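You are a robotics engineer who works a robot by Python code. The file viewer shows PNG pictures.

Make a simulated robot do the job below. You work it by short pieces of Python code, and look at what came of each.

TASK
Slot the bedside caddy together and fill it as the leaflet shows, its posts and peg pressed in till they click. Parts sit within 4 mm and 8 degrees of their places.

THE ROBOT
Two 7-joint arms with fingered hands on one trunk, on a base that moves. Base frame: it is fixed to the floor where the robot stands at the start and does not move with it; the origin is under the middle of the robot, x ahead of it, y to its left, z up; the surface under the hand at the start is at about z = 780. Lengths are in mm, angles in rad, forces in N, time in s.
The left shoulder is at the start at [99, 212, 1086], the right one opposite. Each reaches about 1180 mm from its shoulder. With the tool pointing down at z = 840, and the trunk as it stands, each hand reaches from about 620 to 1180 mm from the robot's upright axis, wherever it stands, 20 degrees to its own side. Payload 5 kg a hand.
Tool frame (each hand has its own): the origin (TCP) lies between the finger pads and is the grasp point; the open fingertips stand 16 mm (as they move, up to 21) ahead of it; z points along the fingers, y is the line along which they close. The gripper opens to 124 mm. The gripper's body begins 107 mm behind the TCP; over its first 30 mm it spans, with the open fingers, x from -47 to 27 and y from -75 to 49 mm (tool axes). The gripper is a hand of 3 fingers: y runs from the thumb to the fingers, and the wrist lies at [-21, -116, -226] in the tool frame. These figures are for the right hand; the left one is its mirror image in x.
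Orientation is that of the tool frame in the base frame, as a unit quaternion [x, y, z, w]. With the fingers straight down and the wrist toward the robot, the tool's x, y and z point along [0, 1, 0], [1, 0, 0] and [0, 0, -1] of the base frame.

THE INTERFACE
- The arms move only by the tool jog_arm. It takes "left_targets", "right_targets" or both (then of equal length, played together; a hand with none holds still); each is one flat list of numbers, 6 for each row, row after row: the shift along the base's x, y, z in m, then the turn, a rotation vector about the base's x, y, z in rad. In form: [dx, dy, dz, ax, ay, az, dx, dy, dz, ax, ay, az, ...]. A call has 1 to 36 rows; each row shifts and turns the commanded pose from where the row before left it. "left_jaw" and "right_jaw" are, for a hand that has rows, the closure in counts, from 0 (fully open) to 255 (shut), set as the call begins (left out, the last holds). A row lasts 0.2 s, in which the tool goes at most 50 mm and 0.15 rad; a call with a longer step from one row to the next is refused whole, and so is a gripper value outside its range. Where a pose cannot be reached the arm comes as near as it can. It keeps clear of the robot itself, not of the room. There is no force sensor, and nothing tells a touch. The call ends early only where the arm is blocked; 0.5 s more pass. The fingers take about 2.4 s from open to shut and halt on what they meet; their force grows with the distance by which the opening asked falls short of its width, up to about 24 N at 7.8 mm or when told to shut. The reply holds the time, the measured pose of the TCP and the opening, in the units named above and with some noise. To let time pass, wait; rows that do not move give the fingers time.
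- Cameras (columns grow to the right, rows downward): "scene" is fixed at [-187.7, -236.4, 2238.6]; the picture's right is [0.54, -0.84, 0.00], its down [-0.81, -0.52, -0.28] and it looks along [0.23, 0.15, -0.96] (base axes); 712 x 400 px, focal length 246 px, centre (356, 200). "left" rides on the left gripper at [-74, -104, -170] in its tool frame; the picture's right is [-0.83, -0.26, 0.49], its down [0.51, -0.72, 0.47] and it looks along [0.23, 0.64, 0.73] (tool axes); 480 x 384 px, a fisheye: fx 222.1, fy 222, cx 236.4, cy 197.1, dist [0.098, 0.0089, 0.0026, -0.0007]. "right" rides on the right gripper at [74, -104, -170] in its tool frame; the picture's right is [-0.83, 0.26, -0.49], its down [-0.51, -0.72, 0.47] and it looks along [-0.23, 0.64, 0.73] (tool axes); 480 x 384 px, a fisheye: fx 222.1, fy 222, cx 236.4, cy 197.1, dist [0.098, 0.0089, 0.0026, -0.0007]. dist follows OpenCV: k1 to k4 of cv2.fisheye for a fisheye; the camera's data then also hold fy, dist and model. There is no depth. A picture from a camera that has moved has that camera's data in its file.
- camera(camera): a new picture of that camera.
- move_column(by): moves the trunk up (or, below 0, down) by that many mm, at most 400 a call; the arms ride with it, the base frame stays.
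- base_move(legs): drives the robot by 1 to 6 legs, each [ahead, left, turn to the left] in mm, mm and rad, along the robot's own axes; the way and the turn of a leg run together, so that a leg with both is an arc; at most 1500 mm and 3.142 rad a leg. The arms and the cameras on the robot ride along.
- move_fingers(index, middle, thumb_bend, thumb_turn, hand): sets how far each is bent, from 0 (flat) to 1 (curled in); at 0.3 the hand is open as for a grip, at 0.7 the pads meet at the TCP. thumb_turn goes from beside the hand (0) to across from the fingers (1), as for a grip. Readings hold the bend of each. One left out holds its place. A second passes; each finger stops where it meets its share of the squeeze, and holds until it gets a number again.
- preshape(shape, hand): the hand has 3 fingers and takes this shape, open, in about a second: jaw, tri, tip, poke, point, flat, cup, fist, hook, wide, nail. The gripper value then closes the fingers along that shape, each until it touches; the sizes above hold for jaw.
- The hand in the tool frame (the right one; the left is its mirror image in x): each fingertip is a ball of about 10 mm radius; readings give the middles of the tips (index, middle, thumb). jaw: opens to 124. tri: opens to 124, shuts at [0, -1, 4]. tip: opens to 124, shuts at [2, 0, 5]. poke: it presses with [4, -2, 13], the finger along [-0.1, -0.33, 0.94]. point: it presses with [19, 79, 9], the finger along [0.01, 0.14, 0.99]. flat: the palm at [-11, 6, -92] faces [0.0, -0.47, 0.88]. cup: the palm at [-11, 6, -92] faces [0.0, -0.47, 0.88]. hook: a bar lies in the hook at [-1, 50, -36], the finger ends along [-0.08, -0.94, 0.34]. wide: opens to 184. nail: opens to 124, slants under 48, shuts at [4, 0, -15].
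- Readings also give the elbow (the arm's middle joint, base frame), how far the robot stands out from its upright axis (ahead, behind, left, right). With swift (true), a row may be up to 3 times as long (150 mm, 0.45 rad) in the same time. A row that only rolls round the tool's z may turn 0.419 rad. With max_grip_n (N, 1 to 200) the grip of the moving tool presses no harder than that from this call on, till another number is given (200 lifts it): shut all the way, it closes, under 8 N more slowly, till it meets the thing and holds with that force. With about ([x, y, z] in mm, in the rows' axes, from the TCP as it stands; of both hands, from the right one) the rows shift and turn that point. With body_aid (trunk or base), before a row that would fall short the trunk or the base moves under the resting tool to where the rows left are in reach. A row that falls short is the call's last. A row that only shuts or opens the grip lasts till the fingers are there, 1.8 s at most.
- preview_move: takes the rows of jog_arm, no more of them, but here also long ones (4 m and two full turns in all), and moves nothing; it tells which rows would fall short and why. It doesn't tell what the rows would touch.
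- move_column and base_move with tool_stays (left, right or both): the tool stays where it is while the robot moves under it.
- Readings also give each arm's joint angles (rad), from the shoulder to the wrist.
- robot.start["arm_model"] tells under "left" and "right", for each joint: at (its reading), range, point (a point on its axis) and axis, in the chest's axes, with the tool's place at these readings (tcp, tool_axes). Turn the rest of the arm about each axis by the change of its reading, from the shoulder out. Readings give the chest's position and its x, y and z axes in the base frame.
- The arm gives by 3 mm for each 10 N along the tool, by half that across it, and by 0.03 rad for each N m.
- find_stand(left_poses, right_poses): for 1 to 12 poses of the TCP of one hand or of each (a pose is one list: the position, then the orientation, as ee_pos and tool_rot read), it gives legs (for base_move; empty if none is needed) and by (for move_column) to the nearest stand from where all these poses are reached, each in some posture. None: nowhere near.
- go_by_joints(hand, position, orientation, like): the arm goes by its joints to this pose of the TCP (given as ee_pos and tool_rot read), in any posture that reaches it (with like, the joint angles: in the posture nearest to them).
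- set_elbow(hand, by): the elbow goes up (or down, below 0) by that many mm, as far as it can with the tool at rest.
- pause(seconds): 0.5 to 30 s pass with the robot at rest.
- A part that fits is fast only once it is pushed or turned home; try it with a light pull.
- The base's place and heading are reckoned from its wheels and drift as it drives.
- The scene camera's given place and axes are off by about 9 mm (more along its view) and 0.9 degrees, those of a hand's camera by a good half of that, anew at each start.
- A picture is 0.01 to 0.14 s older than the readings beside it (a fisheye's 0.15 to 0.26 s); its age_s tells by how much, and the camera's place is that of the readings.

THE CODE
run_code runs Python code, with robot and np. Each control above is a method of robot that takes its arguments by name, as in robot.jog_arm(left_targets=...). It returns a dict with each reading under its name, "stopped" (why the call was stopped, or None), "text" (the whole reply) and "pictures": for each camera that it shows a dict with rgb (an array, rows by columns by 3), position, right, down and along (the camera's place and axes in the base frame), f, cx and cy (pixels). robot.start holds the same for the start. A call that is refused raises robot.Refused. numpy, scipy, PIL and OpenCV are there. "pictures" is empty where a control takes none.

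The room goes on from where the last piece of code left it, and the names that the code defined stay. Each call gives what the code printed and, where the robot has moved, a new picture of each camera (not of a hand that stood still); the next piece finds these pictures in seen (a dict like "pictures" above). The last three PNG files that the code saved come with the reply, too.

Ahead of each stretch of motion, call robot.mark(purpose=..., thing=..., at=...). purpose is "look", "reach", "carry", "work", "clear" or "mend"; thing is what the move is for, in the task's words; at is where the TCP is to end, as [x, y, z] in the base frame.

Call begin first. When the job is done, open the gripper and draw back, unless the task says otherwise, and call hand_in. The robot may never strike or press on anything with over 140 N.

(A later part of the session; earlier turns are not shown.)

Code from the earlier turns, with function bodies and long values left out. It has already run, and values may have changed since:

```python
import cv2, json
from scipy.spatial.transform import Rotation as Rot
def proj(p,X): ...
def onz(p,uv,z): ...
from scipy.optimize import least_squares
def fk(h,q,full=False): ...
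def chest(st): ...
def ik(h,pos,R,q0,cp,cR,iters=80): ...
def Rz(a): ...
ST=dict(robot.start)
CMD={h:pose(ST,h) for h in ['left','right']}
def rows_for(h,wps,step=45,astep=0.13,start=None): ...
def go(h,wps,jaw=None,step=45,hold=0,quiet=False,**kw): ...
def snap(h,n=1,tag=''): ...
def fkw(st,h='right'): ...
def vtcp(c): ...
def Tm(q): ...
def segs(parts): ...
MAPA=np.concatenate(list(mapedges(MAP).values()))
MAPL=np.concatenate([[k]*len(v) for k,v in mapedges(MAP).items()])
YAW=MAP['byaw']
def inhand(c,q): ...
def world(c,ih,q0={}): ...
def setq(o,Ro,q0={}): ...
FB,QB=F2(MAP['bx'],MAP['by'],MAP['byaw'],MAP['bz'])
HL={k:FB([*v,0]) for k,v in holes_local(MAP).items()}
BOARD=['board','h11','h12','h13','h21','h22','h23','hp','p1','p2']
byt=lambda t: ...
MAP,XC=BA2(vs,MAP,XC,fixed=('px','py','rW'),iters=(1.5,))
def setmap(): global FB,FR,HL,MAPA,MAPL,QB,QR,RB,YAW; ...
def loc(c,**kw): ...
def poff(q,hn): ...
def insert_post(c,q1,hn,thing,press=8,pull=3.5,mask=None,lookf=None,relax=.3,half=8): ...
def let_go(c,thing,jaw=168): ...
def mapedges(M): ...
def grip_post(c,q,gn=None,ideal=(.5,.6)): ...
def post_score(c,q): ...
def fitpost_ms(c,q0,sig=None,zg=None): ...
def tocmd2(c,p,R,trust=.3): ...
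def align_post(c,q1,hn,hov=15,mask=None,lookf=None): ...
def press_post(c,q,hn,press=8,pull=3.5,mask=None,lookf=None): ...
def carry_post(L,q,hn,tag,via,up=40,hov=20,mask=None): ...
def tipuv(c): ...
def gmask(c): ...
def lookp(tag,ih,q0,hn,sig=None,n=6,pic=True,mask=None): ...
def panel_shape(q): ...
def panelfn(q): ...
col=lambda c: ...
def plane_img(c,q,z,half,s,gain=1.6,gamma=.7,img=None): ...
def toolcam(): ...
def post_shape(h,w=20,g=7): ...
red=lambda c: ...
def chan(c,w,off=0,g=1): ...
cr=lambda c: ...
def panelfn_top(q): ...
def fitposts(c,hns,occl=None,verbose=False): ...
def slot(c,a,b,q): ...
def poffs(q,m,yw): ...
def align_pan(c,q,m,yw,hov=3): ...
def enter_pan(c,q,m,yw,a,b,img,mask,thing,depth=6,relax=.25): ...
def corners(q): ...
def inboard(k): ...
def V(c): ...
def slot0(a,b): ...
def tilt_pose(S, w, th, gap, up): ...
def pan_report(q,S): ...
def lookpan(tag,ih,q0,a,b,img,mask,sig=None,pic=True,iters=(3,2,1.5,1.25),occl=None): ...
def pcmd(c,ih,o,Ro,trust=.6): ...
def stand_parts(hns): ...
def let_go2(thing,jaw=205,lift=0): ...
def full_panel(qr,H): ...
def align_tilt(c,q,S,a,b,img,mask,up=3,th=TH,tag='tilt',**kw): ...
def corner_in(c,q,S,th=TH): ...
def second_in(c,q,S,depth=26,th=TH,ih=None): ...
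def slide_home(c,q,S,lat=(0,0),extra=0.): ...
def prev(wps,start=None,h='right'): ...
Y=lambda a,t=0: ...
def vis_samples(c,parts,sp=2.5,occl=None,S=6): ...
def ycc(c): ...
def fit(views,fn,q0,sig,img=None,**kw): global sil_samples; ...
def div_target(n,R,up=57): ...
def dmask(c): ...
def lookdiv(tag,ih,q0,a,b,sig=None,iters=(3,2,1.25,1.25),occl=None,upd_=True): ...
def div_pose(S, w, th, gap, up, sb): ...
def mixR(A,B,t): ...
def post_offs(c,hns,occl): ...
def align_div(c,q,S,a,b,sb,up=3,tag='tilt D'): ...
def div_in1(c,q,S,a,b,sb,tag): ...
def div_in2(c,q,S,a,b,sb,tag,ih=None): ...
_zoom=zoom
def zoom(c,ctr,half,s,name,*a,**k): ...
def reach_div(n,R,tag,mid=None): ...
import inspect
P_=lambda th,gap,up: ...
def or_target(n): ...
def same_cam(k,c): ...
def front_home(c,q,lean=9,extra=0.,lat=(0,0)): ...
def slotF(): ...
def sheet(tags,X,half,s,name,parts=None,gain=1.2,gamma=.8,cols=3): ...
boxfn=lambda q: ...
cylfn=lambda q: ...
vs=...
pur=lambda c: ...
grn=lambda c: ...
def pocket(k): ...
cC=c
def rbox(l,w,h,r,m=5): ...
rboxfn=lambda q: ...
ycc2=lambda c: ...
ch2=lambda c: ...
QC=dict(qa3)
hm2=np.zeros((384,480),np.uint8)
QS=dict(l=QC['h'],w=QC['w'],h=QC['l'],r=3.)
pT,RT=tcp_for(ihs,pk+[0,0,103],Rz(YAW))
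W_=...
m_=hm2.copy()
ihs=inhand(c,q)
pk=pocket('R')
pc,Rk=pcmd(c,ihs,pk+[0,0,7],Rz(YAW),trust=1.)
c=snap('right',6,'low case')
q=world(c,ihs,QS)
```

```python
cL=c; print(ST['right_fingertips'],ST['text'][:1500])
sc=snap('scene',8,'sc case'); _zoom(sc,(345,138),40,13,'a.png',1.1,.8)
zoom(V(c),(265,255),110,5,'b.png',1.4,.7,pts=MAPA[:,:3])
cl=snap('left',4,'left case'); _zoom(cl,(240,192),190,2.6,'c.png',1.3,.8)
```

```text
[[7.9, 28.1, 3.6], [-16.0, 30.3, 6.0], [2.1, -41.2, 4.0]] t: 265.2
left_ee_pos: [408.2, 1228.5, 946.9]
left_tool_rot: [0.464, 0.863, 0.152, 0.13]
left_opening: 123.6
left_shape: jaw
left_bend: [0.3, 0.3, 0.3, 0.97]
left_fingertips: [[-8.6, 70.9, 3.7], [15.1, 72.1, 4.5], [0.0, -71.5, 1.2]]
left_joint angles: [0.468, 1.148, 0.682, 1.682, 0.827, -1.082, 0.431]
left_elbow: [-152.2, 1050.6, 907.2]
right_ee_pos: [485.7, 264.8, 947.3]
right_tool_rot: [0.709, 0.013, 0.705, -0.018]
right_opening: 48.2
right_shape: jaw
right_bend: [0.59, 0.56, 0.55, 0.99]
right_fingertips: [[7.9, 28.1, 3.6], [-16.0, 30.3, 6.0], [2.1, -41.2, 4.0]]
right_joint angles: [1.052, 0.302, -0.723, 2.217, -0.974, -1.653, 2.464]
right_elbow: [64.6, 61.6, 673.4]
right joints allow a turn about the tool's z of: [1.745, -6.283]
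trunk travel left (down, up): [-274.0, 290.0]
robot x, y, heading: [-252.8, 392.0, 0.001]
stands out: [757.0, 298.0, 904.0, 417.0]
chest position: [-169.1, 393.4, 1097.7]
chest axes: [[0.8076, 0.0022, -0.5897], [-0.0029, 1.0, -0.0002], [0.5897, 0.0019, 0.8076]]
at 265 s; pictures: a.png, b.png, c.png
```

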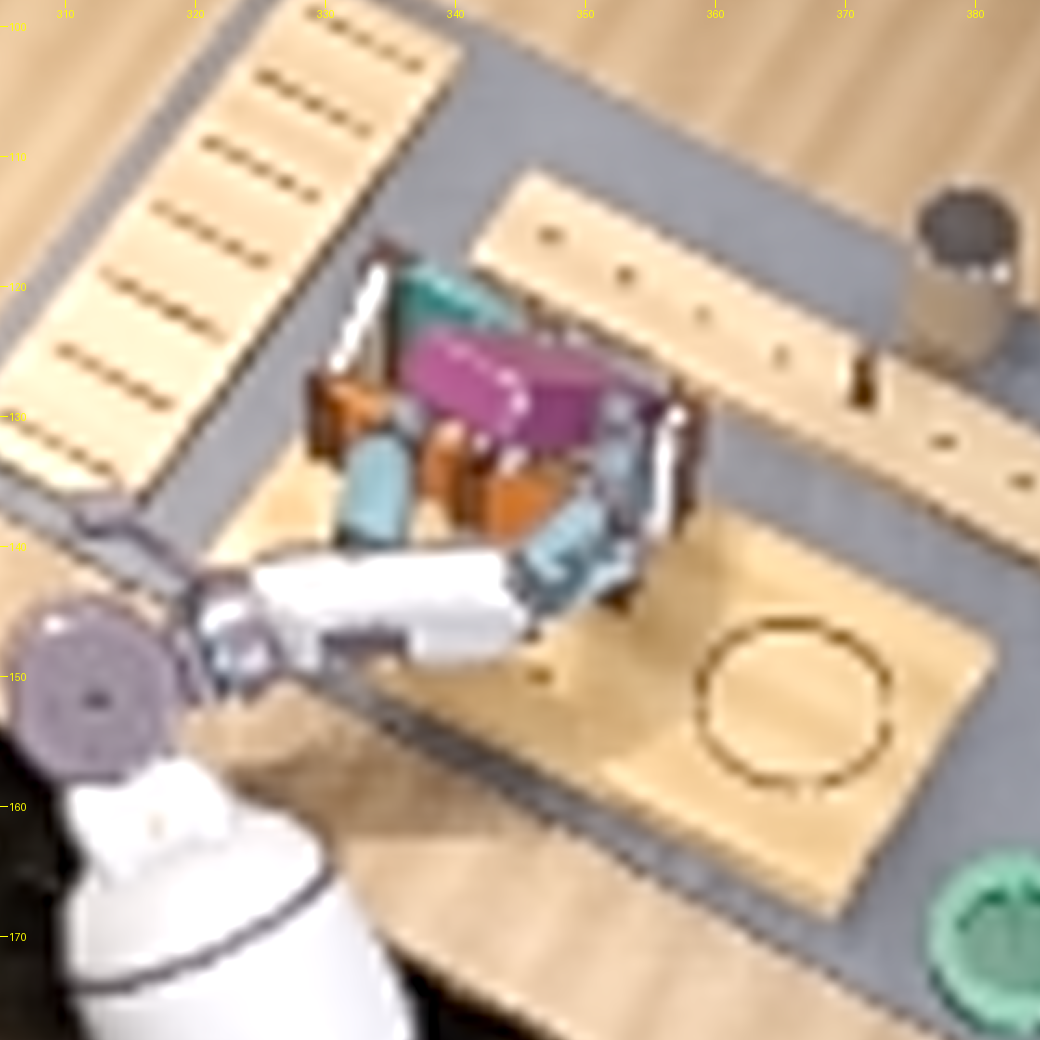

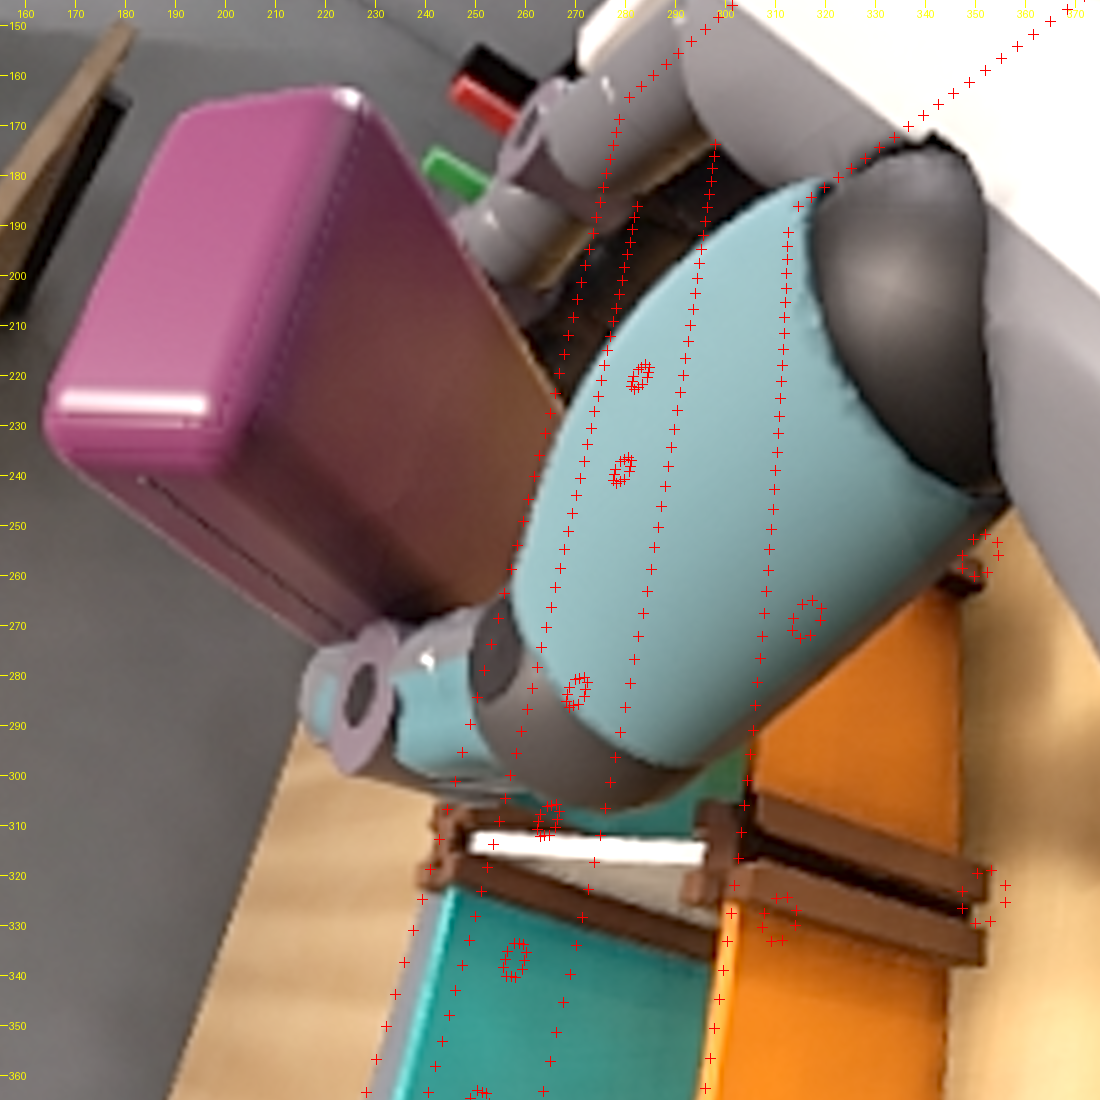

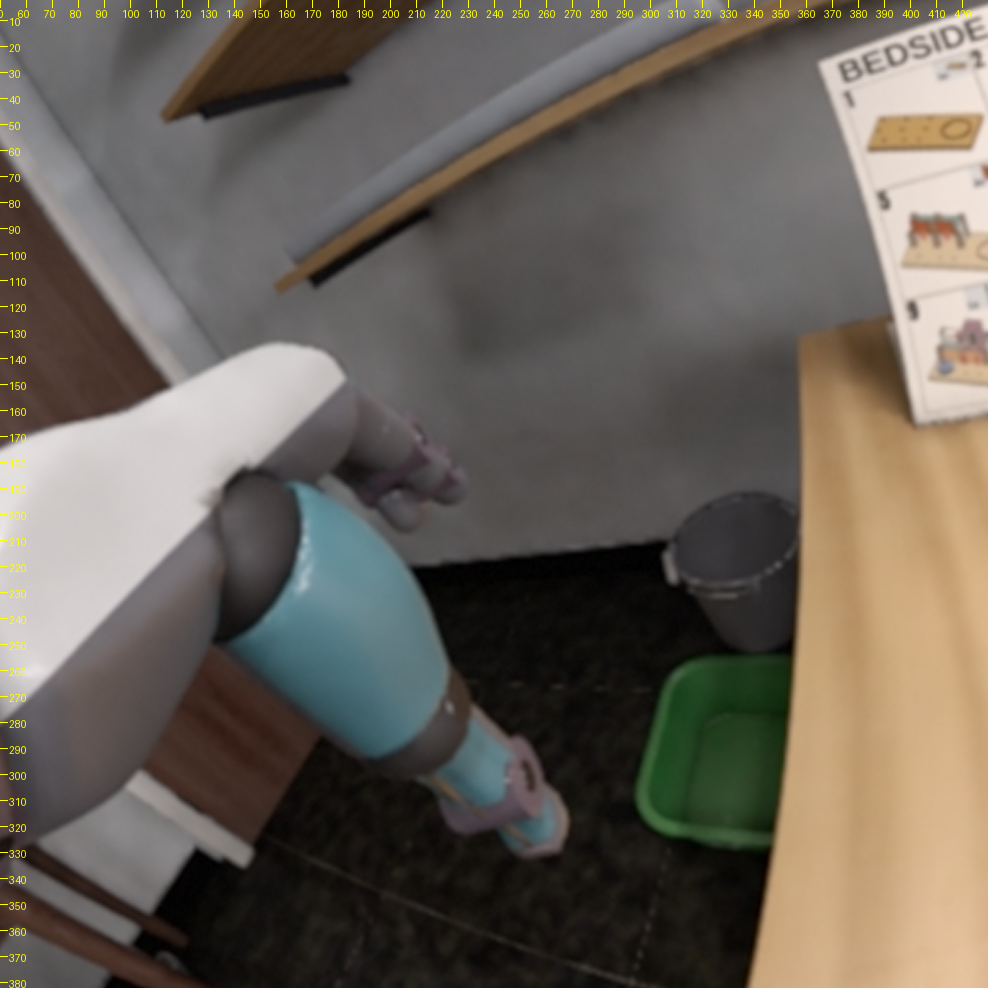

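```python
v=V(cL); QS=dict(l=33.5,w=56,h=148.3,r=4.)
def resid(x):
    q=dict(QS,x=x[0],y=x[1],z=x[2],yaw=x[3],ax=x[4],ay=x[5]); vv=boxfn(q)[0][0]
    # top corners: 4:(-x,-y) 5:(+x,-y) 6:(-x,+y) 7:(+x,+y)
    r=(proj(v,vv[[4,5,6,7]])-np.array([[227,159],[190,165],[199,238],[160,230]])).ravel()
    out=list(r)
    for (a,b),pt in (((4,0),(265,224)),((7,3),(220,274))):
        w=proj(v,np.linspace(vv[a],vv[b],200)); out.append(3*np.min(np.linalg.norm(w-pt,axis=1)))
    return np.r_[out,(x[3]-YAW)*20,x[4]*20]
r=least_squares(resid,[520,272,880,YAW,0,-.5],x_scale=[1,1,1,.01,.01,.01]); print(r.x[:3],np.degrees(r.x[3:]),r.fun.round(1))
x=r.x; q=dict(QS,x=x[0],y=x[1],z=x[2],yaw=x[3],ax=x[4],ay=x[5])
hm3=np.zeros((384,480),np.uint8); cv2.fillPoly(hm3,[np.array([(268,222),(268,152),(298,135),(320,122),(480,150),(480,370),(420,335),(355,255),(335,270),(302,300),(262,308),(225,304),(212,290),(214,272),(254,262),(258,240)],np.int32)],1); cL['mask']=hm3
q=fit([cL],rboxfn,q,dict(x=5,y=5,z=5,yaw=.1,ax=.1,ay=.1),img=ycc2,thr=3,iters=(4,3,2,1.5)); qcase=q
print(boxfn(q)[0][0].round(1)); print(inhand(cL,q)); p,R=vtcp(cL)
for t in ST['right_fingertips']: print('tip in case',Tm(q).T@(p+R@np.array(t)-np.array([q['x'],q['y'],q['z']])))
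zoom(V(cL),(265,255),110,5,'a.png',1.4,.7,segs=segs(boxfn(q)))
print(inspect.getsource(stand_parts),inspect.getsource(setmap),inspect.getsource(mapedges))
```

```text
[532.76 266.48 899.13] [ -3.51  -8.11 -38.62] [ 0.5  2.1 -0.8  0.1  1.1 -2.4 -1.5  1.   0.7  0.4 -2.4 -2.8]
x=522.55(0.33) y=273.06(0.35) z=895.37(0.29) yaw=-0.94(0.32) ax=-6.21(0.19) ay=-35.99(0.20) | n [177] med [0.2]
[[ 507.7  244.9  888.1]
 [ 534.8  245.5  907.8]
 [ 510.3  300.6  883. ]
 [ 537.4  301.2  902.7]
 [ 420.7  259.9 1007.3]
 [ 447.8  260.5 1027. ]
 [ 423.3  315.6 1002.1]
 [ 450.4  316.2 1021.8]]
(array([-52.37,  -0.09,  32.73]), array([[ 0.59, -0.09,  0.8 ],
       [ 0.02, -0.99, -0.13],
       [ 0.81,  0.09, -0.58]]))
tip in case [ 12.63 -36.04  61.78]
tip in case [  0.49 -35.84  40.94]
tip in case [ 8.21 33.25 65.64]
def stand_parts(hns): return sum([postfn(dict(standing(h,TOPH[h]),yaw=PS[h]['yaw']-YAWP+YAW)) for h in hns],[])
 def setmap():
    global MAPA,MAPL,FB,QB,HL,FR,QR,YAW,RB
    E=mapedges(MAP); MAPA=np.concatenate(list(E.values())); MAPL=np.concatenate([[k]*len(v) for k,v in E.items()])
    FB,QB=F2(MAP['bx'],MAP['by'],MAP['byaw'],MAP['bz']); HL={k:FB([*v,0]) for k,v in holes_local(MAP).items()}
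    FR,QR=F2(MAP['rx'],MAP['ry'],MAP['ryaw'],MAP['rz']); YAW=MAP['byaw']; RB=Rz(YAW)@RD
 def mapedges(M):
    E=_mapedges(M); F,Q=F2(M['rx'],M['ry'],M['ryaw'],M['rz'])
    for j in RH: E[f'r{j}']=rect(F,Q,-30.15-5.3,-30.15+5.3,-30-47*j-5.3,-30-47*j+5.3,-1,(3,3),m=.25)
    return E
at 265 s; pictures: a.png
```

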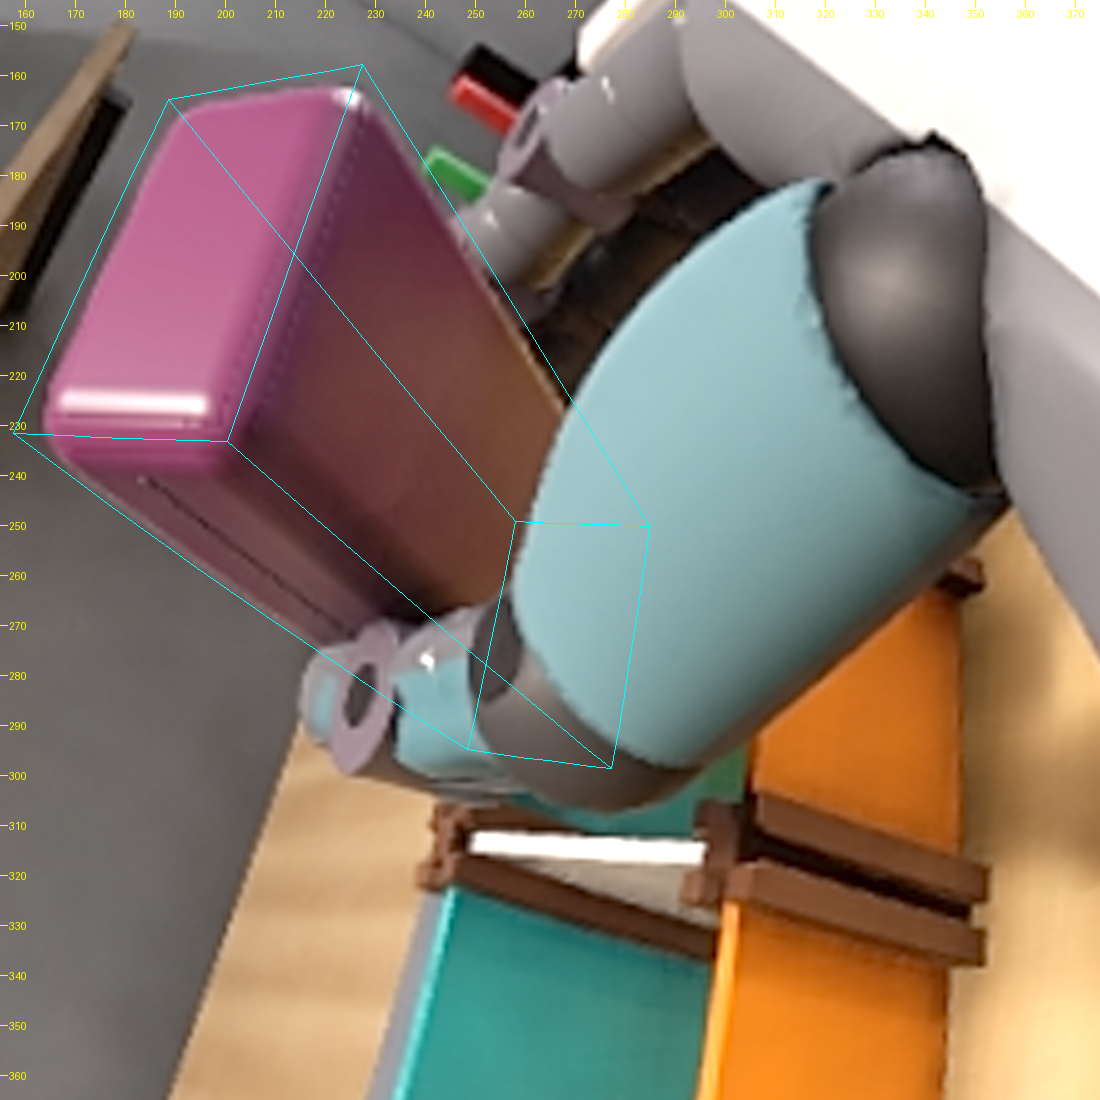

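```python
def caddyfn(hs):
    base=stand_parts(hs); ctr=FB([-46,-100,0])
    def fn(q):
        R=Tm(q); return [((v_-ctr)@R.T+ctr+[q['x'],q['y'],q['z']],e) for v_,e in base]
    return fn
fn=caddyfn(['h12','h22','h23']); m4=hm3.copy(); cL['mask']=m4
zoom(V(cL),(320,310),85,6.4,'a.png',1.4,.7,pts=MAPA[np.isin(MAPL,BOARD),:3])
v=V(cL)
# hand-picked points
obs=[(FB([-130.11,-52.29,0]),(395,381)),(HL['h22']+Rz(YAW)@[-10,10,0],(352,338)),(HL['h22']+Rz(YAW)@[-10,-10,0],(353,318.5)),(HL['h22']+Rz(YAW)@[10,10,60.4],(291,325)),(HL['h12']+Rz(YAW)@[10,10,90.3],(238,322)),(HL['h23']+Rz(YAW)@[-10,10,0],(352,262))]
ctr=FB([-46,-100,0])
for free in (3,6):
    def rs(x):
        x=np.r_[x,np.zeros(6-len(x))]; R=Tm(dict(yaw=x[2],ax=x[3],ay=x[4])); return np.concatenate([proj(v,R@(P_-ctr)+ctr+[x[0],x[1],x[5]])-uv for P_,uv in obs])
    r=least_squares(rs,np.zeros(free),x_scale=[1,1,.01,.01,.01,1][:free]); print(r.x[:2],np.degrees(r.x[2:5]),r.x[5:],r.fun.round(1))
s0=byt('sc O2'); s1=byt('sc case'); _zoom(s0,(362,150),28,10,'b.png',1,1); _zoom(s1,(362,150),28,10,'c.png',1,1)
```

```text
[9.61 4.52] [0.28] [] [-0.1 -0.4 -0.5 -0.2 -1.1  0.   4.2  0.2 -0.6 -2.4 -0.7  4.2]
[2.79 5.4 ] [ 0.29 -0.52  7.16] [2.43] [-0.3  0.4  0.7 -0.8  0.1 -1.3 -0.1  0.5 -0.4 -0.1  0.1  1.3]
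at 265 s; pictures: a.png, b.png, c.png
```

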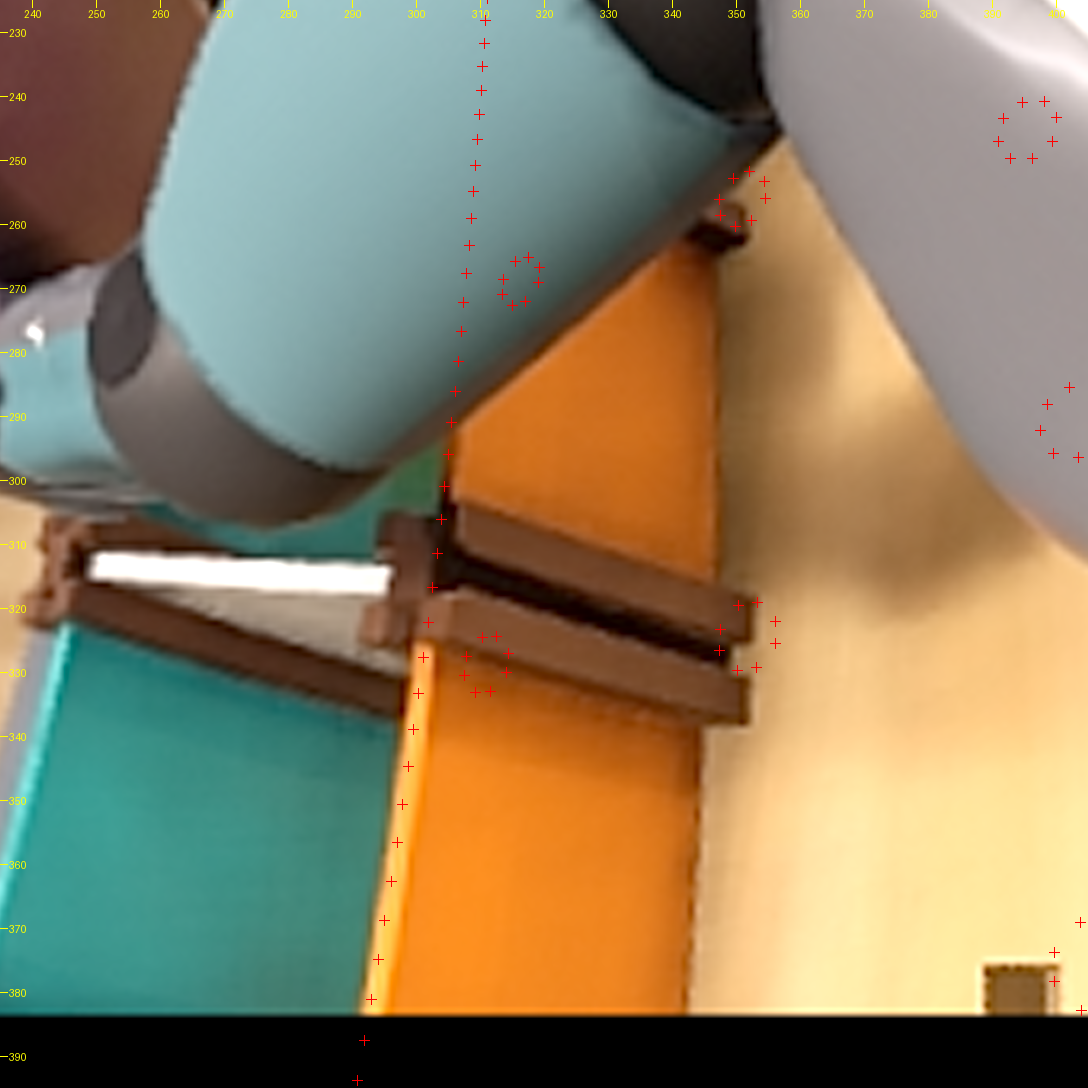

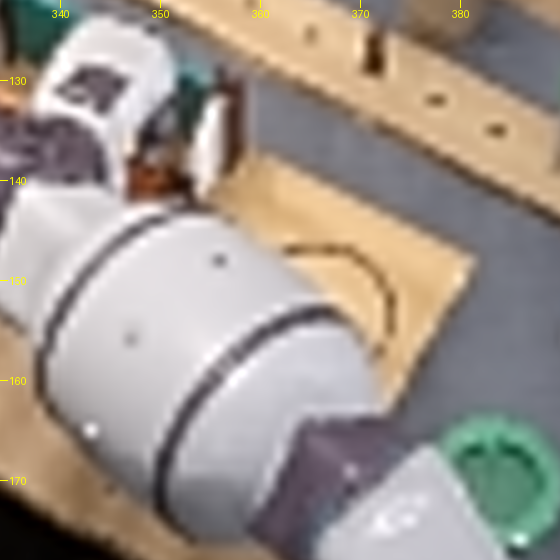

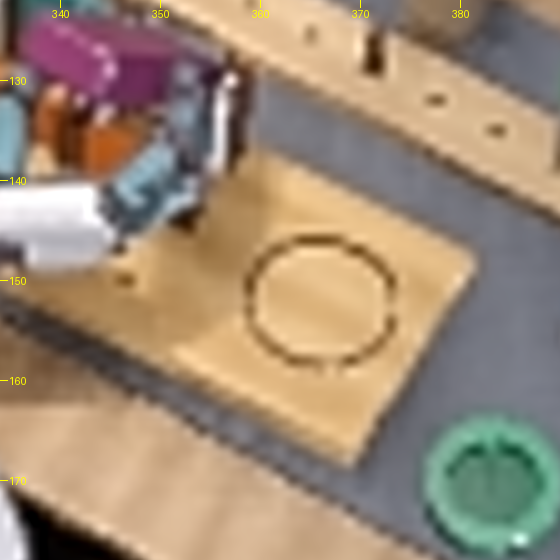

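```python
p0,Rk=CMD['right']; robot.mark(purpose='mend',thing='purple case',at=list(map(float,p0+[-42,0,48])))
go('right',[(p0+[-8,0,4],None,3),(p0+[-26,0,8],None,2.4),(p0+[-30,0,20],None,5),(p0+[-42,0,48],None,10)],hold=2); print(ST['right_elbow'],ST['right_fingertips'])
c=snap('right',6,'free case'); c['cmd']=CMD['right']; c['mask']=hm3; loc(c)
ihs=inhand(cL,qcase); q=fit([c],rboxfn,world(c,ihs,QS),dict(x=3,y=3,z=3,yaw=.1,ax=.1,ay=.1),img=ycc2,thr=3,iters=(5,4,3,2,1.5)); print(inhand(c,q)); p,R=vtcp(c)
for t in ST['right_fingertips']: print('tip in case',Tm(q).T@(p+R@np.array(t)-np.array([q['x'],q['y'],q['z']])))
zoom(V(c),(275,265),118,4.6,'a.png',1.4,.7,segs=segs(boxfn(q))+segs(stand_parts(['h12','h22','h23','h11','h21'])))
```

```text
right t 269.6 pos [450.5 266.8 989.6] err [-0.94  0.7  -0.4 ] rot err(deg) [-0.04 -0.2  -0.33] open 47.6 q [ 1.04  0.23 -0.68  2.33 -1.   -1.68  2.3 ]
[62.9, 94.3, 666.2] [[7.0, 28.7, 4.3], [-14.9, 29.3, 5.3], [2.1, -41.2, 4.0]]
loc board 19/25 rest 47/55 TCP [456.59 266.92 990.14] rot [ 70.07 -66.17 -68.43] | -cmd [5.14 0.82 0.14] | board moved [1.45 0.74] 0.06 sd [0.29 0.33]
x=483.06(0.56) y=279.74(0.56) z=936.76(0.25) yaw=3.28(0.46) ax=2.41(0.24) ay=-33.67(0.22) | n [174] med [0.17]
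(array([-52.94, -10.97,  28.14]), array([[ 0.57, -0.  ,  0.82],
       [-0.01, -1.  ,  0.  ],
       [ 0.82, -0.01, -0.57]]))
tip in case [ 14.22 -39.59  62.97]
tip in case [  2.49 -40.11  44.46]
tip in case [12.19 30.33 58.8 ]
at 270 s; pictures: scene, right, a.png
```

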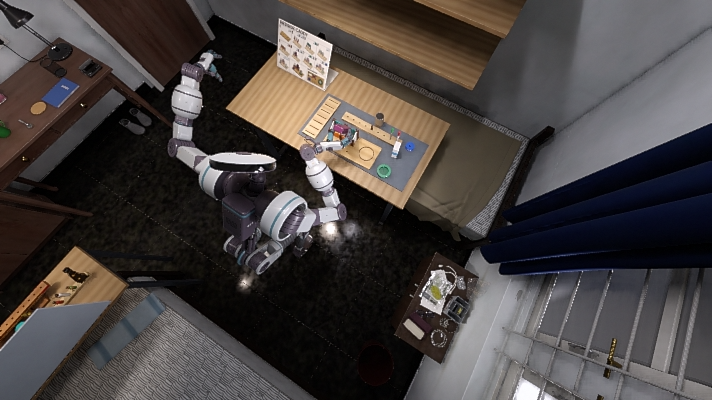

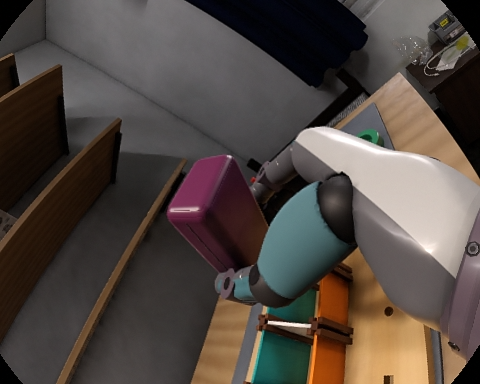

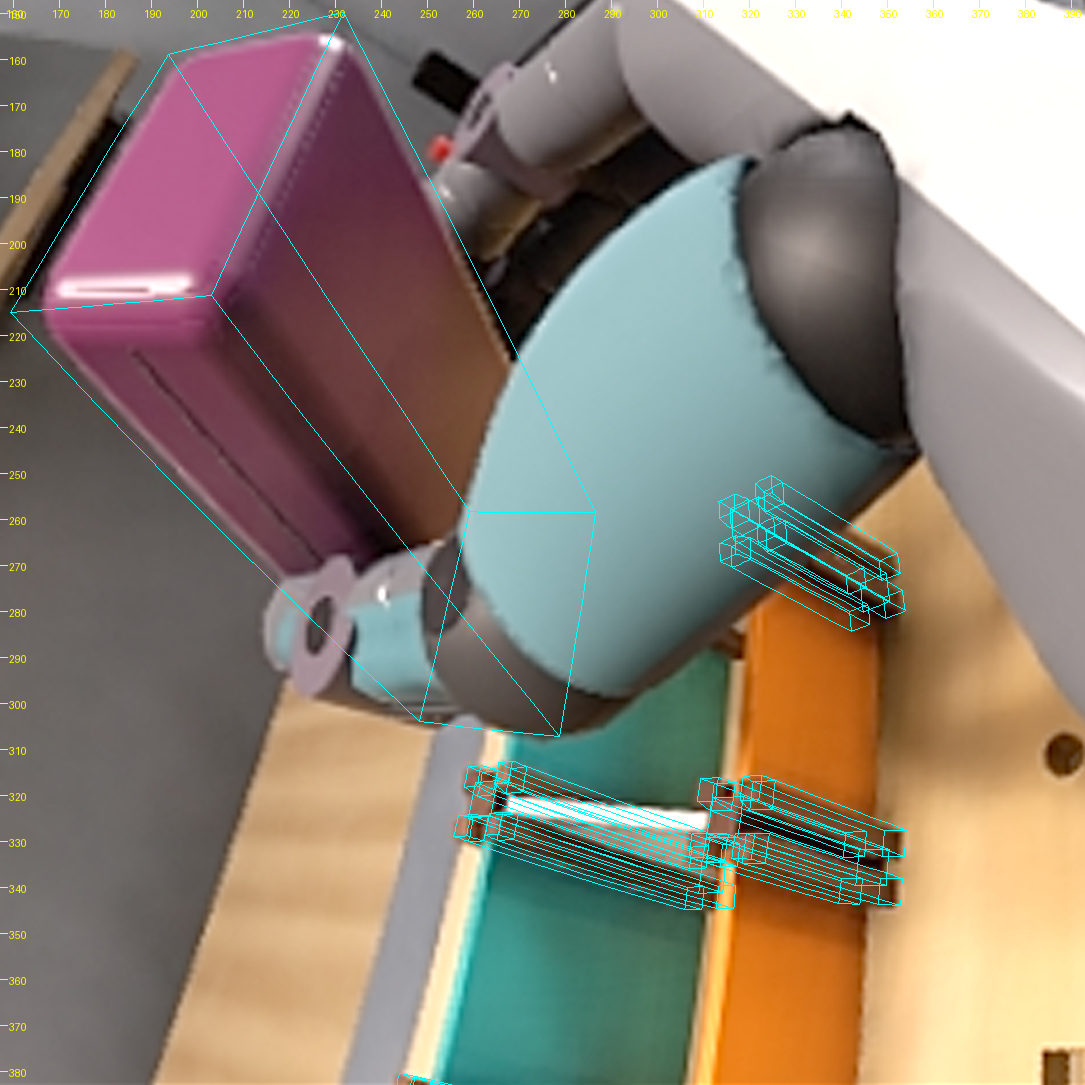

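```python
cF=c; p,R=vtcp(c); tips=[p+R@np.array(t) for t in ST['right_fingertips']]
for r_,w_,l_ in ((4,55,33),(6,55,33),(6,55,35),(7.5,55,35),(6,56,36),(7.5,56,36)):
    qq=fit([c],rboxfn,dict(q,r=r_,w=w_,l=l_,h=149),dict(x=6,y=6,z=6,yaw=.1,ax=.1,ay=.1),img=ycc2,thr=3,iters=(4,3,2,1.5))
    print(r_,w_,l_,[ (Tm(qq).T@(t-np.array([qq['x'],qq['y'],qq['z']]))).round(1) for t in tips])
ca=byt('at case'); 
for r_ in (3,6,8):
    qq=fit([cC,ca],rboxfn,dict(QC,r=r_,z=792.5),dict(x=5,y=5,yaw=.05,l=6,w=5,h=5),img=ycc2,thr=3,iters=(3,2,1.5))
    qq=fit([cC,ca]+vs[:4],rboxfn,dict(QC,r=r_,z=792.5),dict(x=5,y=5,yaw=.05,l=6,w=5,h=5),img=ycc2,thr=3,iters=(3,2,1.5))
```

```text
x=479.77(0.42) y=282.81(0.35) z=935.67(0.20) yaw=4.40(0.36) ax=3.01(0.15) ay=-33.07(0.17) | n [167] med [0.16]
4 55 33 [array([ 16.1, -42.5,  62.8]), array([  4.6, -43. ,  44.2]), array([15.3, 27.4, 57.9])]
x=478.21(0.30) y=283.18(0.23) z=937.27(0.17) yaw=2.88(0.30) ax=2.27(0.10) ay=-33.76(0.14) | n [161] med [0.18]
6 55 33 [array([ 18.2, -43.4,  59.9]), array([  6.4, -43.9,  41.4]), array([15.7, 26.6, 55.9])]
x=478.91(0.37) y=283.53(0.27) z=935.80(0.18) yaw=4.90(0.38) ax=3.12(0.11) ay=-32.93(0.15) | n [159] med [0.15]
6 55 35 [array([ 16.2, -43.3,  62.4]), array([  4.7, -43.7,  43.7]), array([15.9, 26.6, 57.3])]
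x=477.40(0.34) y=284.05(0.23) z=936.95(0.18) yaw=4.01(0.37) ax=2.62(0.10) ay=-33.38(0.15) | n [150] med [0.18]
7.5 55 35 [array([ 17.8, -44.2,  60.1]), array([  6.2, -44.7,  41.5]), array([16.6, 25.7, 55.7])]
x=481.01(0.70) y=282.09(0.63) z=935.12(0.29) yaw=5.30(0.57) ax=3.36(0.26) ay=-32.60(0.27) | n [151] med [0.13]
6 56 36 [array([ 14.4, -41.4,  64.3]), array([  2.9, -41.9,  45.5]), array([14.5, 28.4, 58.9])]
x=479.06(0.66) y=283.13(0.62) z=936.08(0.29) yaw=4.73(0.55) ax=3.08(0.26) ay=-32.90(0.26) | n [147] med [0.18]
7.5 56 36 [array([ 16. , -42.8,  62.2]), array([  4.5, -43.3,  43.5]), array([15.6, 27. , 57.2])]
x=466.90(0.11) y=-153.82(0.08) yaw=1.70(0.04) l=150.85(0.17) w=54.30(0.14) h=32.26(0.17) | n [222, 220] med [0.23, 0.23]
x=467.31(0.04) y=-154.95(0.06) yaw=1.52(0.03) l=148.79(0.09) w=56.67(0.11) h=33.57(0.05) | n [240, 215, 415, 327, 317, 292] med [0.25, 0.18, 0.21, 0.15, 0.14, 0.18]
x=466.73(0.13) y=-153.89(0.10) yaw=1.73(0.05) l=152.39(0.23) w=55.81(0.18) h=33.15(0.21) | n [151, 139] med [0.24, 0.2]
x=467.35(0.06) y=-154.66(0.08) yaw=1.72(0.05) l=150.38(0.12) w=58.11(0.15) h=34.56(0.07) | n [154, 116, 302, 240, 241, 207] med [0.32, 0.16, 0.18, 0.17, 0.15, 0.18]
x=466.86(0.15) y=-153.82(0.12) yaw=1.81(0.06) l=152.97(0.28) w=56.60(0.20) h=34.08(0.25) | n [120, 100] med [0.21, 0.19]
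x=467.31(0.06) y=-154.51(0.09) yaw=2.14(0.07) l=151.34(0.13) w=59.71(0.18) h=35.12(0.08) | n [113, 92, 258, 209, 203, 188] med [0.38, 0.15, 0.22, 0.21, 0.19, 0.19]
at 270 s; pictures: none, as the robot has not moved
```

```python
QS=dict(l=35.,w=59.,h=151.,r=6.)
for s_ in (0,4,8):
    d=np.array([q['x'],q['y'],q['z']])-V(c)['position']; d*=s_/np.linalg.norm(d)
    qq=fit([c],rboxfn,dict(q,**QS,x=q['x']+d[0],y=q['y']+d[1],z=q['z']+d[2]),dict(x=6,y=6,z=6,yaw=.1,ax=.1,ay=.1),img=ycc2,thr=3,iters=(4,3,2,1.5))
    print([ (Tm(qq).T@(t-np.array([qq['x'],qq['y'],qq['z']]))).round(1) for t in tips])
q=qq; ihs=inhand(c,q); print(ihs)
zoom(V(c),(215,225),80,6.8,'a.png',1.4,.7,segs=segs(rboxfn(q)))
spot=FB([-124,-143,0]); print(spot)
pc,Rk=pcmd(c,ihs,spot+[0,0,16],Rz(YAW),trust=.8); p0,R0_c=CMD['right']; print(pc,Rk)
W_=[(np.r_[p0[:2]+(pc-p0)[:2]*.9,p0[2]-15],Rk,20),(pc+[0,0,30],Rk,14),(pc,Rk,8)]
rows,_=rows_for('right',W_,astep=.1); print(len(rows),robot.preview_move(right_targets=[float(x) for x in rows.ravel()])['text'][:300])
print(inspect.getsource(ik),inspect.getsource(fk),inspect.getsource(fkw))
```

```text
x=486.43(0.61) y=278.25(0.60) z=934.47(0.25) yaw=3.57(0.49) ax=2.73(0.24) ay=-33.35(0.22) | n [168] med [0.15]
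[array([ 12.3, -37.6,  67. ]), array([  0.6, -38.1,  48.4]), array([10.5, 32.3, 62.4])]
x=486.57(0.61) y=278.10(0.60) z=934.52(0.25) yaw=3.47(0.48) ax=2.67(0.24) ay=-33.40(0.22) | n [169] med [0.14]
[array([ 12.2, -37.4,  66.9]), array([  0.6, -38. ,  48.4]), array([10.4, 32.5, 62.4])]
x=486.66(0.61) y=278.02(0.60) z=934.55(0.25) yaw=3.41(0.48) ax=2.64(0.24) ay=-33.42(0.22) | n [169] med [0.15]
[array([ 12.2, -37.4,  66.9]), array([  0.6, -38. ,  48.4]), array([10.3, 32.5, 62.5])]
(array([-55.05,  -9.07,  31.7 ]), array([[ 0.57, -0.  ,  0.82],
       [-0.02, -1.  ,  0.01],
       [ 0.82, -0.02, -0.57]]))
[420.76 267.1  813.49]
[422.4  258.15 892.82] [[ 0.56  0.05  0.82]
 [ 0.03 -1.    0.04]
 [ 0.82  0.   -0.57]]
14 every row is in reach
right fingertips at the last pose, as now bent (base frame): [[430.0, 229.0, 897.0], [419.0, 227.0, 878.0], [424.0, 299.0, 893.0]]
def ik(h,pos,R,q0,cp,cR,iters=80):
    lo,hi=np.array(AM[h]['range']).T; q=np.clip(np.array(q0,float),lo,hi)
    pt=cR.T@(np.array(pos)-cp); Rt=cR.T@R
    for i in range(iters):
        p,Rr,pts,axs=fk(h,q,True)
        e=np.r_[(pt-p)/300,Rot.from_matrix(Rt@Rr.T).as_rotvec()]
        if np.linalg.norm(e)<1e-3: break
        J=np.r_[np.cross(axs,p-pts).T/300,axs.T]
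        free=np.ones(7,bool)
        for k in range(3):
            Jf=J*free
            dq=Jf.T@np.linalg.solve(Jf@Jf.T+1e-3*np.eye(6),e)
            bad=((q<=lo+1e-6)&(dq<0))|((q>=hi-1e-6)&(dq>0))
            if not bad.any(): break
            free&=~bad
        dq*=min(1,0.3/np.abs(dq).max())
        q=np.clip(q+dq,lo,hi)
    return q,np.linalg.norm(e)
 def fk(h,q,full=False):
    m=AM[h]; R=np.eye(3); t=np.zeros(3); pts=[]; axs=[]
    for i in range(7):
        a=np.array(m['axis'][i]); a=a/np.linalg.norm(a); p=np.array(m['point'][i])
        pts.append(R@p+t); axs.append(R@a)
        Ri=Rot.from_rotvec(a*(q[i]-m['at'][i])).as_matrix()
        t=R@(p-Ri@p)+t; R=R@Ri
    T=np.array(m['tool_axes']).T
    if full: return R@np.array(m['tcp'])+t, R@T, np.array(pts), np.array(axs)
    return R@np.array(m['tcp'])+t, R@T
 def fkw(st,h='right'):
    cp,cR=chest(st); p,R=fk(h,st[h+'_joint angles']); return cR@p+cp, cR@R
at 270 s; pictures: scene, a.png
```

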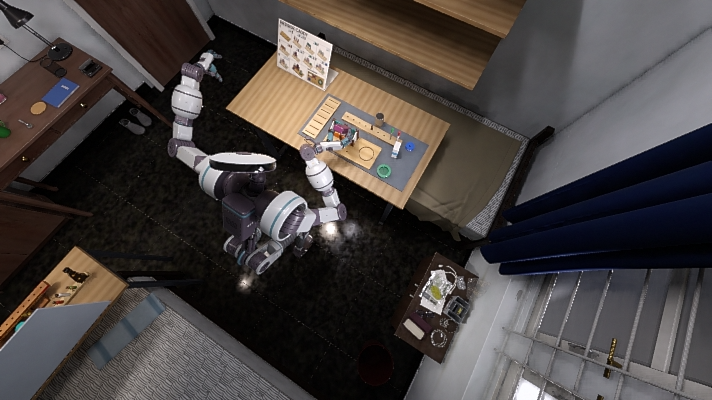

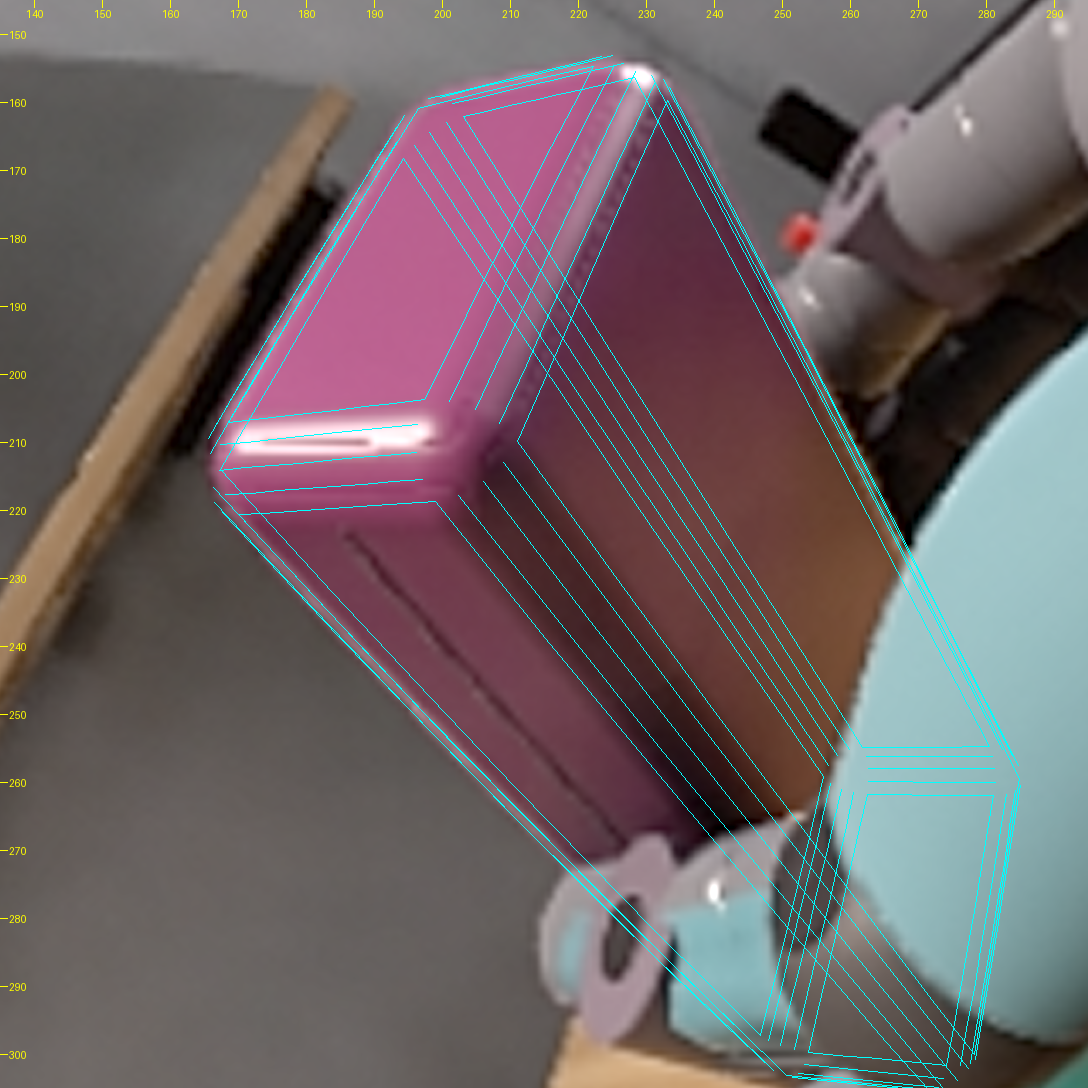

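```python
cp,cR=chest(ST); qn=np.array(ST['right_joint angles'])
def sweep(p,R):
    q,e=ik('right',p,R,qn,cp,cR); out=[]
    for sgn in(1,-1):
        qq=q.copy()
        for i in range(40):
            P_,R_,pts,axs=fk('right',qq,True); J=np.r_[np.cross(axs,P_-pts).T/300,axs.T]; nv=np.linalg.svd(J)[2][-1]; nv*=np.sign(nv[0])*sgn
            q2,e=ik('right',p,R,qq+nv*.12,cp,cR)
            if e>2e-3 or np.abs(q2-qq).max()<.02: break
            qq=q2
            if i%2: out.append((qq[0],qq.round(2),(cR@fk('right',qq,True)[2][3]+cp).round()))
    print(p.round(),'nearest',q.round(2),(cR@fk('right',q,True)[2][3]+cp).round())
    for o in sorted(out,key=lambda o:o[0]): print('   ',o[1],o[2])
sweep(pc-[0,0,16],Rk); sweep(pc+[78,5,60+95],Rk); sweep(pc+[78,5,60-16],Rk)
```

```text
[422. 258. 877.] nearest [ 0.99  0.15 -0.6   2.35 -0.81 -2.01  1.9 ] [ 46. 130. 652.]
    [ 0.74 -0.38 -0.32  2.35 -1.09 -1.49  1.53] [-72. 369. 652.]
    [ 0.79 -0.23 -0.38  2.35 -1.04 -1.63  1.61] [-45. 306. 635.]
    [ 0.85 -0.1  -0.45  2.35 -0.97 -1.77  1.69] [-16. 243. 630.]
    [ 0.92  0.03 -0.52  2.35 -0.9  -1.89  1.79] [ 15. 184. 636.]
[ 500.  263. 1048.] nearest [ 1.32 -0.16 -0.36  2.18 -0.92 -1.98  1.49] [173. 270. 743.]
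    [ 1.24 -0.4  -0.23  2.18 -1.09 -1.75  1.34] [128. 376. 748.]
    [ 1.27 -0.29 -0.29  2.18 -1.02 -1.86  1.4 ] [149. 328. 742.]
[500. 263. 937.] nearest [ 1.19  0.09 -0.53  2.19 -0.73 -2.01  1.84] [128. 155. 697.]
    [ 0.99 -0.4  -0.23  2.19 -1.06 -1.56  1.48] [ 35. 376. 689.]
    [ 1.02 -0.29 -0.29  2.19 -1.01 -1.66  1.54] [ 54. 328. 678.]
    [ 1.07 -0.15 -0.37  2.19 -0.93 -1.79  1.63] [ 79. 267. 674.]
    [ 1.13 -0.02 -0.45  2.19 -0.83 -1.91  1.73] [104. 209. 681.]
at 270 s; pictures: none, as the robot has not moved
```

```python
spot=np.array([424,186,MAP['bz']]); ys=np.radians(48)
pc,Rk=pcmd(c,ihs,spot+[0,0,14],Rz(ys),trust=.6); print(pc,Rk)
sweep(pc-[0,0,14],Rk)
W_=[(np.r_[p0[:2]+(pc-p0)[:2]*.9,p0[2]-25],Rk,20),(pc+[0,0,24],Rk,16),(pc,Rk,8)]
rows,_=rows_for('right',W_,astep=.1); p,R=p0.copy(),R0_c
for r_ in rows:
    p=p+r_[:3]*1000; R=Rot.from_rotvec(r_[3:]).as_matrix()@R; vv=boxfn(setq(p+R@ihs[0],R@ihs[1],QS))[0][0]; print(np.round(p),'low',vv[:,2].min().round(),'xmax',vv[:,0].max().round(),'ymax',vv[:,1].max().round())
print(len(rows),robot.preview_move(right_targets=[float(x) for x in rows.ravel()])['text'][:300])
```

```text
[430.92 183.54 890.91] [[ 0.38  0.74  0.56]
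 [ 0.42 -0.68  0.61]
 [ 0.82  0.   -0.57]]
[431. 184. 877.] nearest [ 0.85  0.89 -0.27  2.45  0.33 -1.26  1.94] [ -50. -184.  791.]
    [ 0.77  0.45 -0.01  2.45  0.31 -1.41  1.48] [-57. -25. 663.]
    [ 0.77  0.45 -0.01  2.45  0.31 -1.41  1.48] [-57. -25. 663.]
    [ 0.77  0.45 -0.01  2.45  0.31 -1.41  1.48] [-57. -25. 663.]
    [ 0.77  0.45 -0.01  2.45  0.31 -1.41  1.48] [-57. -25. 663.]
    [ 0.77  0.45 -0.01  2.45  0.31 -1.41  1.48] [-57. -25. 663.]
    [ 0.77  0.45 -0.01  2.45  0.31 -1.41  1.48] [-57. -25. 663.]
    [ 0.77  0.45 -0.01  2.45  0.31 -1.41  1.48] [-57. -25. 663.]
    [ 0.77  0.45 -0.01  2.45  0.31 -1.41  1.48] [-57. -25. 663.]
    [ 0.77  0.45 -0.01  2.45  0.31 -1.41  1.48] [-57. -25. 663.]
    [ 0.77  0.45 -0.01  2.45  0.31 -1.41  1.48] [-57. -25. 663.]
    [ 0.77  0.45 -0.01  2.45  0.31 -1.41  1.48] [-57. -25. 663.]
    [ 0.77  0.45 -0.01  2.45  0.31 -1.41  1.48] [-57. -25. 663.]
    [ 0.77  0.45 -0.01  2.45  0.31 -1.41  1.48] [-57. -25. 663.]
    [ 0.77  0.45 -0.01  2.45  0.31 -1.41  1.48] [-57. -25. 663.]
    [ 0.77  0.45 -0.01  2.45  0.31 -1.41  1.48] [-57. -25. 663.]
    [ 0.77  0.45 -0.01  2.45  0.31 -1.41  1.48] [-57. -25. 663.]
    [ 0.77  0.45 -0.01  2.45  0.31 -1.41  1.48] [-57. -25. 663.]
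    [ 0.77  0.45 -0.01  2.45  0.31 -1.41  1.48] [-57. -25. 663.]
    [ 0.77  0.6  -0.09  2.45  0.33 -1.36  1.63] [-58. -86. 698.]
    [ 0.8   0.75 -0.17  2.45  0.33 -1.31  1.79] [ -56. -140.  742.]
    [ 0.92  1.01 -0.4   2.45  0.32 -1.21  2.08] [ -42. -217.  841.]
    [ 1.02  1.11 -0.54  2.45  0.3  -1.18  2.2 ] [ -34. -239.  887.]
    [ 1.15  1.18 -0.69  2.45  0.29 -1.15  2.3 ] [ -26. -253.  925.]
    [ 1.29  1.24 -0.86  2.45  0.28 -1.13  2.38] [ -19. -261.  956.]
    [ 1.44  1.27 -1.03  2.45  0.26 -1.11  2.45] [ -13. -266.  981.]
    [ 1.6   1.29 -1.2   2.45  0.25 -1.1   2.51] [  -7. -269. 1003.]
    [ 1.75  1.3  -1.37  2.45  0.24 -1.09  2.56] [  -2. -271. 1023.]
    [ 1.91  1.31 -1.55  2.45  0.23 -1.08  2.61] [   3. -271. 1041.]
    [ 2.07  1.31 -1.72  2.45  0.22 -1.07  2.66] [   8. -271. 1060.]
    [ 2.23  1.3  -1.89  2.45  0.2  -1.06  2.71] [  14. -269. 1079.]
    [ 2.38  1.28 -2.06  2.45  0.19 -1.05  2.77] [  20. -267. 1100.]
    [ 2.54  1.25 -2.23  2.45  0.17 -1.04  2.83] [  27. -263. 1124.]
    [ 2.68  1.2  -2.4   2.45  0.15 -1.02  2.92] [  36. -256. 1152.]
    [ 2.79  1.15 -2.54  2.45  0.12 -1.01  3.  ] [  46. -246. 1181.]
[450. 259. 987.] low 921.0 xmax 495.0 ymax 302.0
[448. 251. 985.] low 917.0 xmax 492.0 ymax 296.0
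[446. 244. 982.] low 914.0 xmax 488.0 ymax 289.0
[444. 236. 980.] low 911.0 xmax 484.0 ymax 282.0
[442. 229. 977.] low 908.0 xmax 480.0 ymax 274.0
[440. 222. 975.] low 906.0 xmax 476.0 ymax 266.0
[439. 214. 972.] low 905.0 xmax 471.0 ymax 257.0
[437. 207. 970.] low 903.0 xmax 466.0 ymax 247.0
[435. 199. 967.] low 902.0 xmax 462.0 ymax 237.0
[433. 192. 965.] low 901.0 xmax 457.0 ymax 227.0
[432. 190. 952.] low 889.0 xmax 456.0 ymax 225.0
[432. 188. 940.] low 876.0 xmax 456.0 ymax 223.0
[431. 186. 927.] low 864.0 xmax 455.0 ymax 221.0
[431. 184. 915.] low 851.0 xmax 455.0 ymax 219.0
[431. 184. 907.] low 843.0 xmax 455.0 ymax 219.0
[431. 184. 899.] low 835.0 xmax 455.0 ymax 219.0
[431. 184. 891.] low 827.0 xmax 455.0 ymax 219.0
17 right hand would fall short: row 6, 7, 8, 9 (row 6: joint 4 at its end (1 is at the shoulder); short by 8.0 mm and 0.105 rad; another posture of the arm reaches the last pose; with body_aid the robot looks for a place from which the rows are in reach)
right fingertips at the last pose, as now bent (
at 270 s; pictures: scene
```

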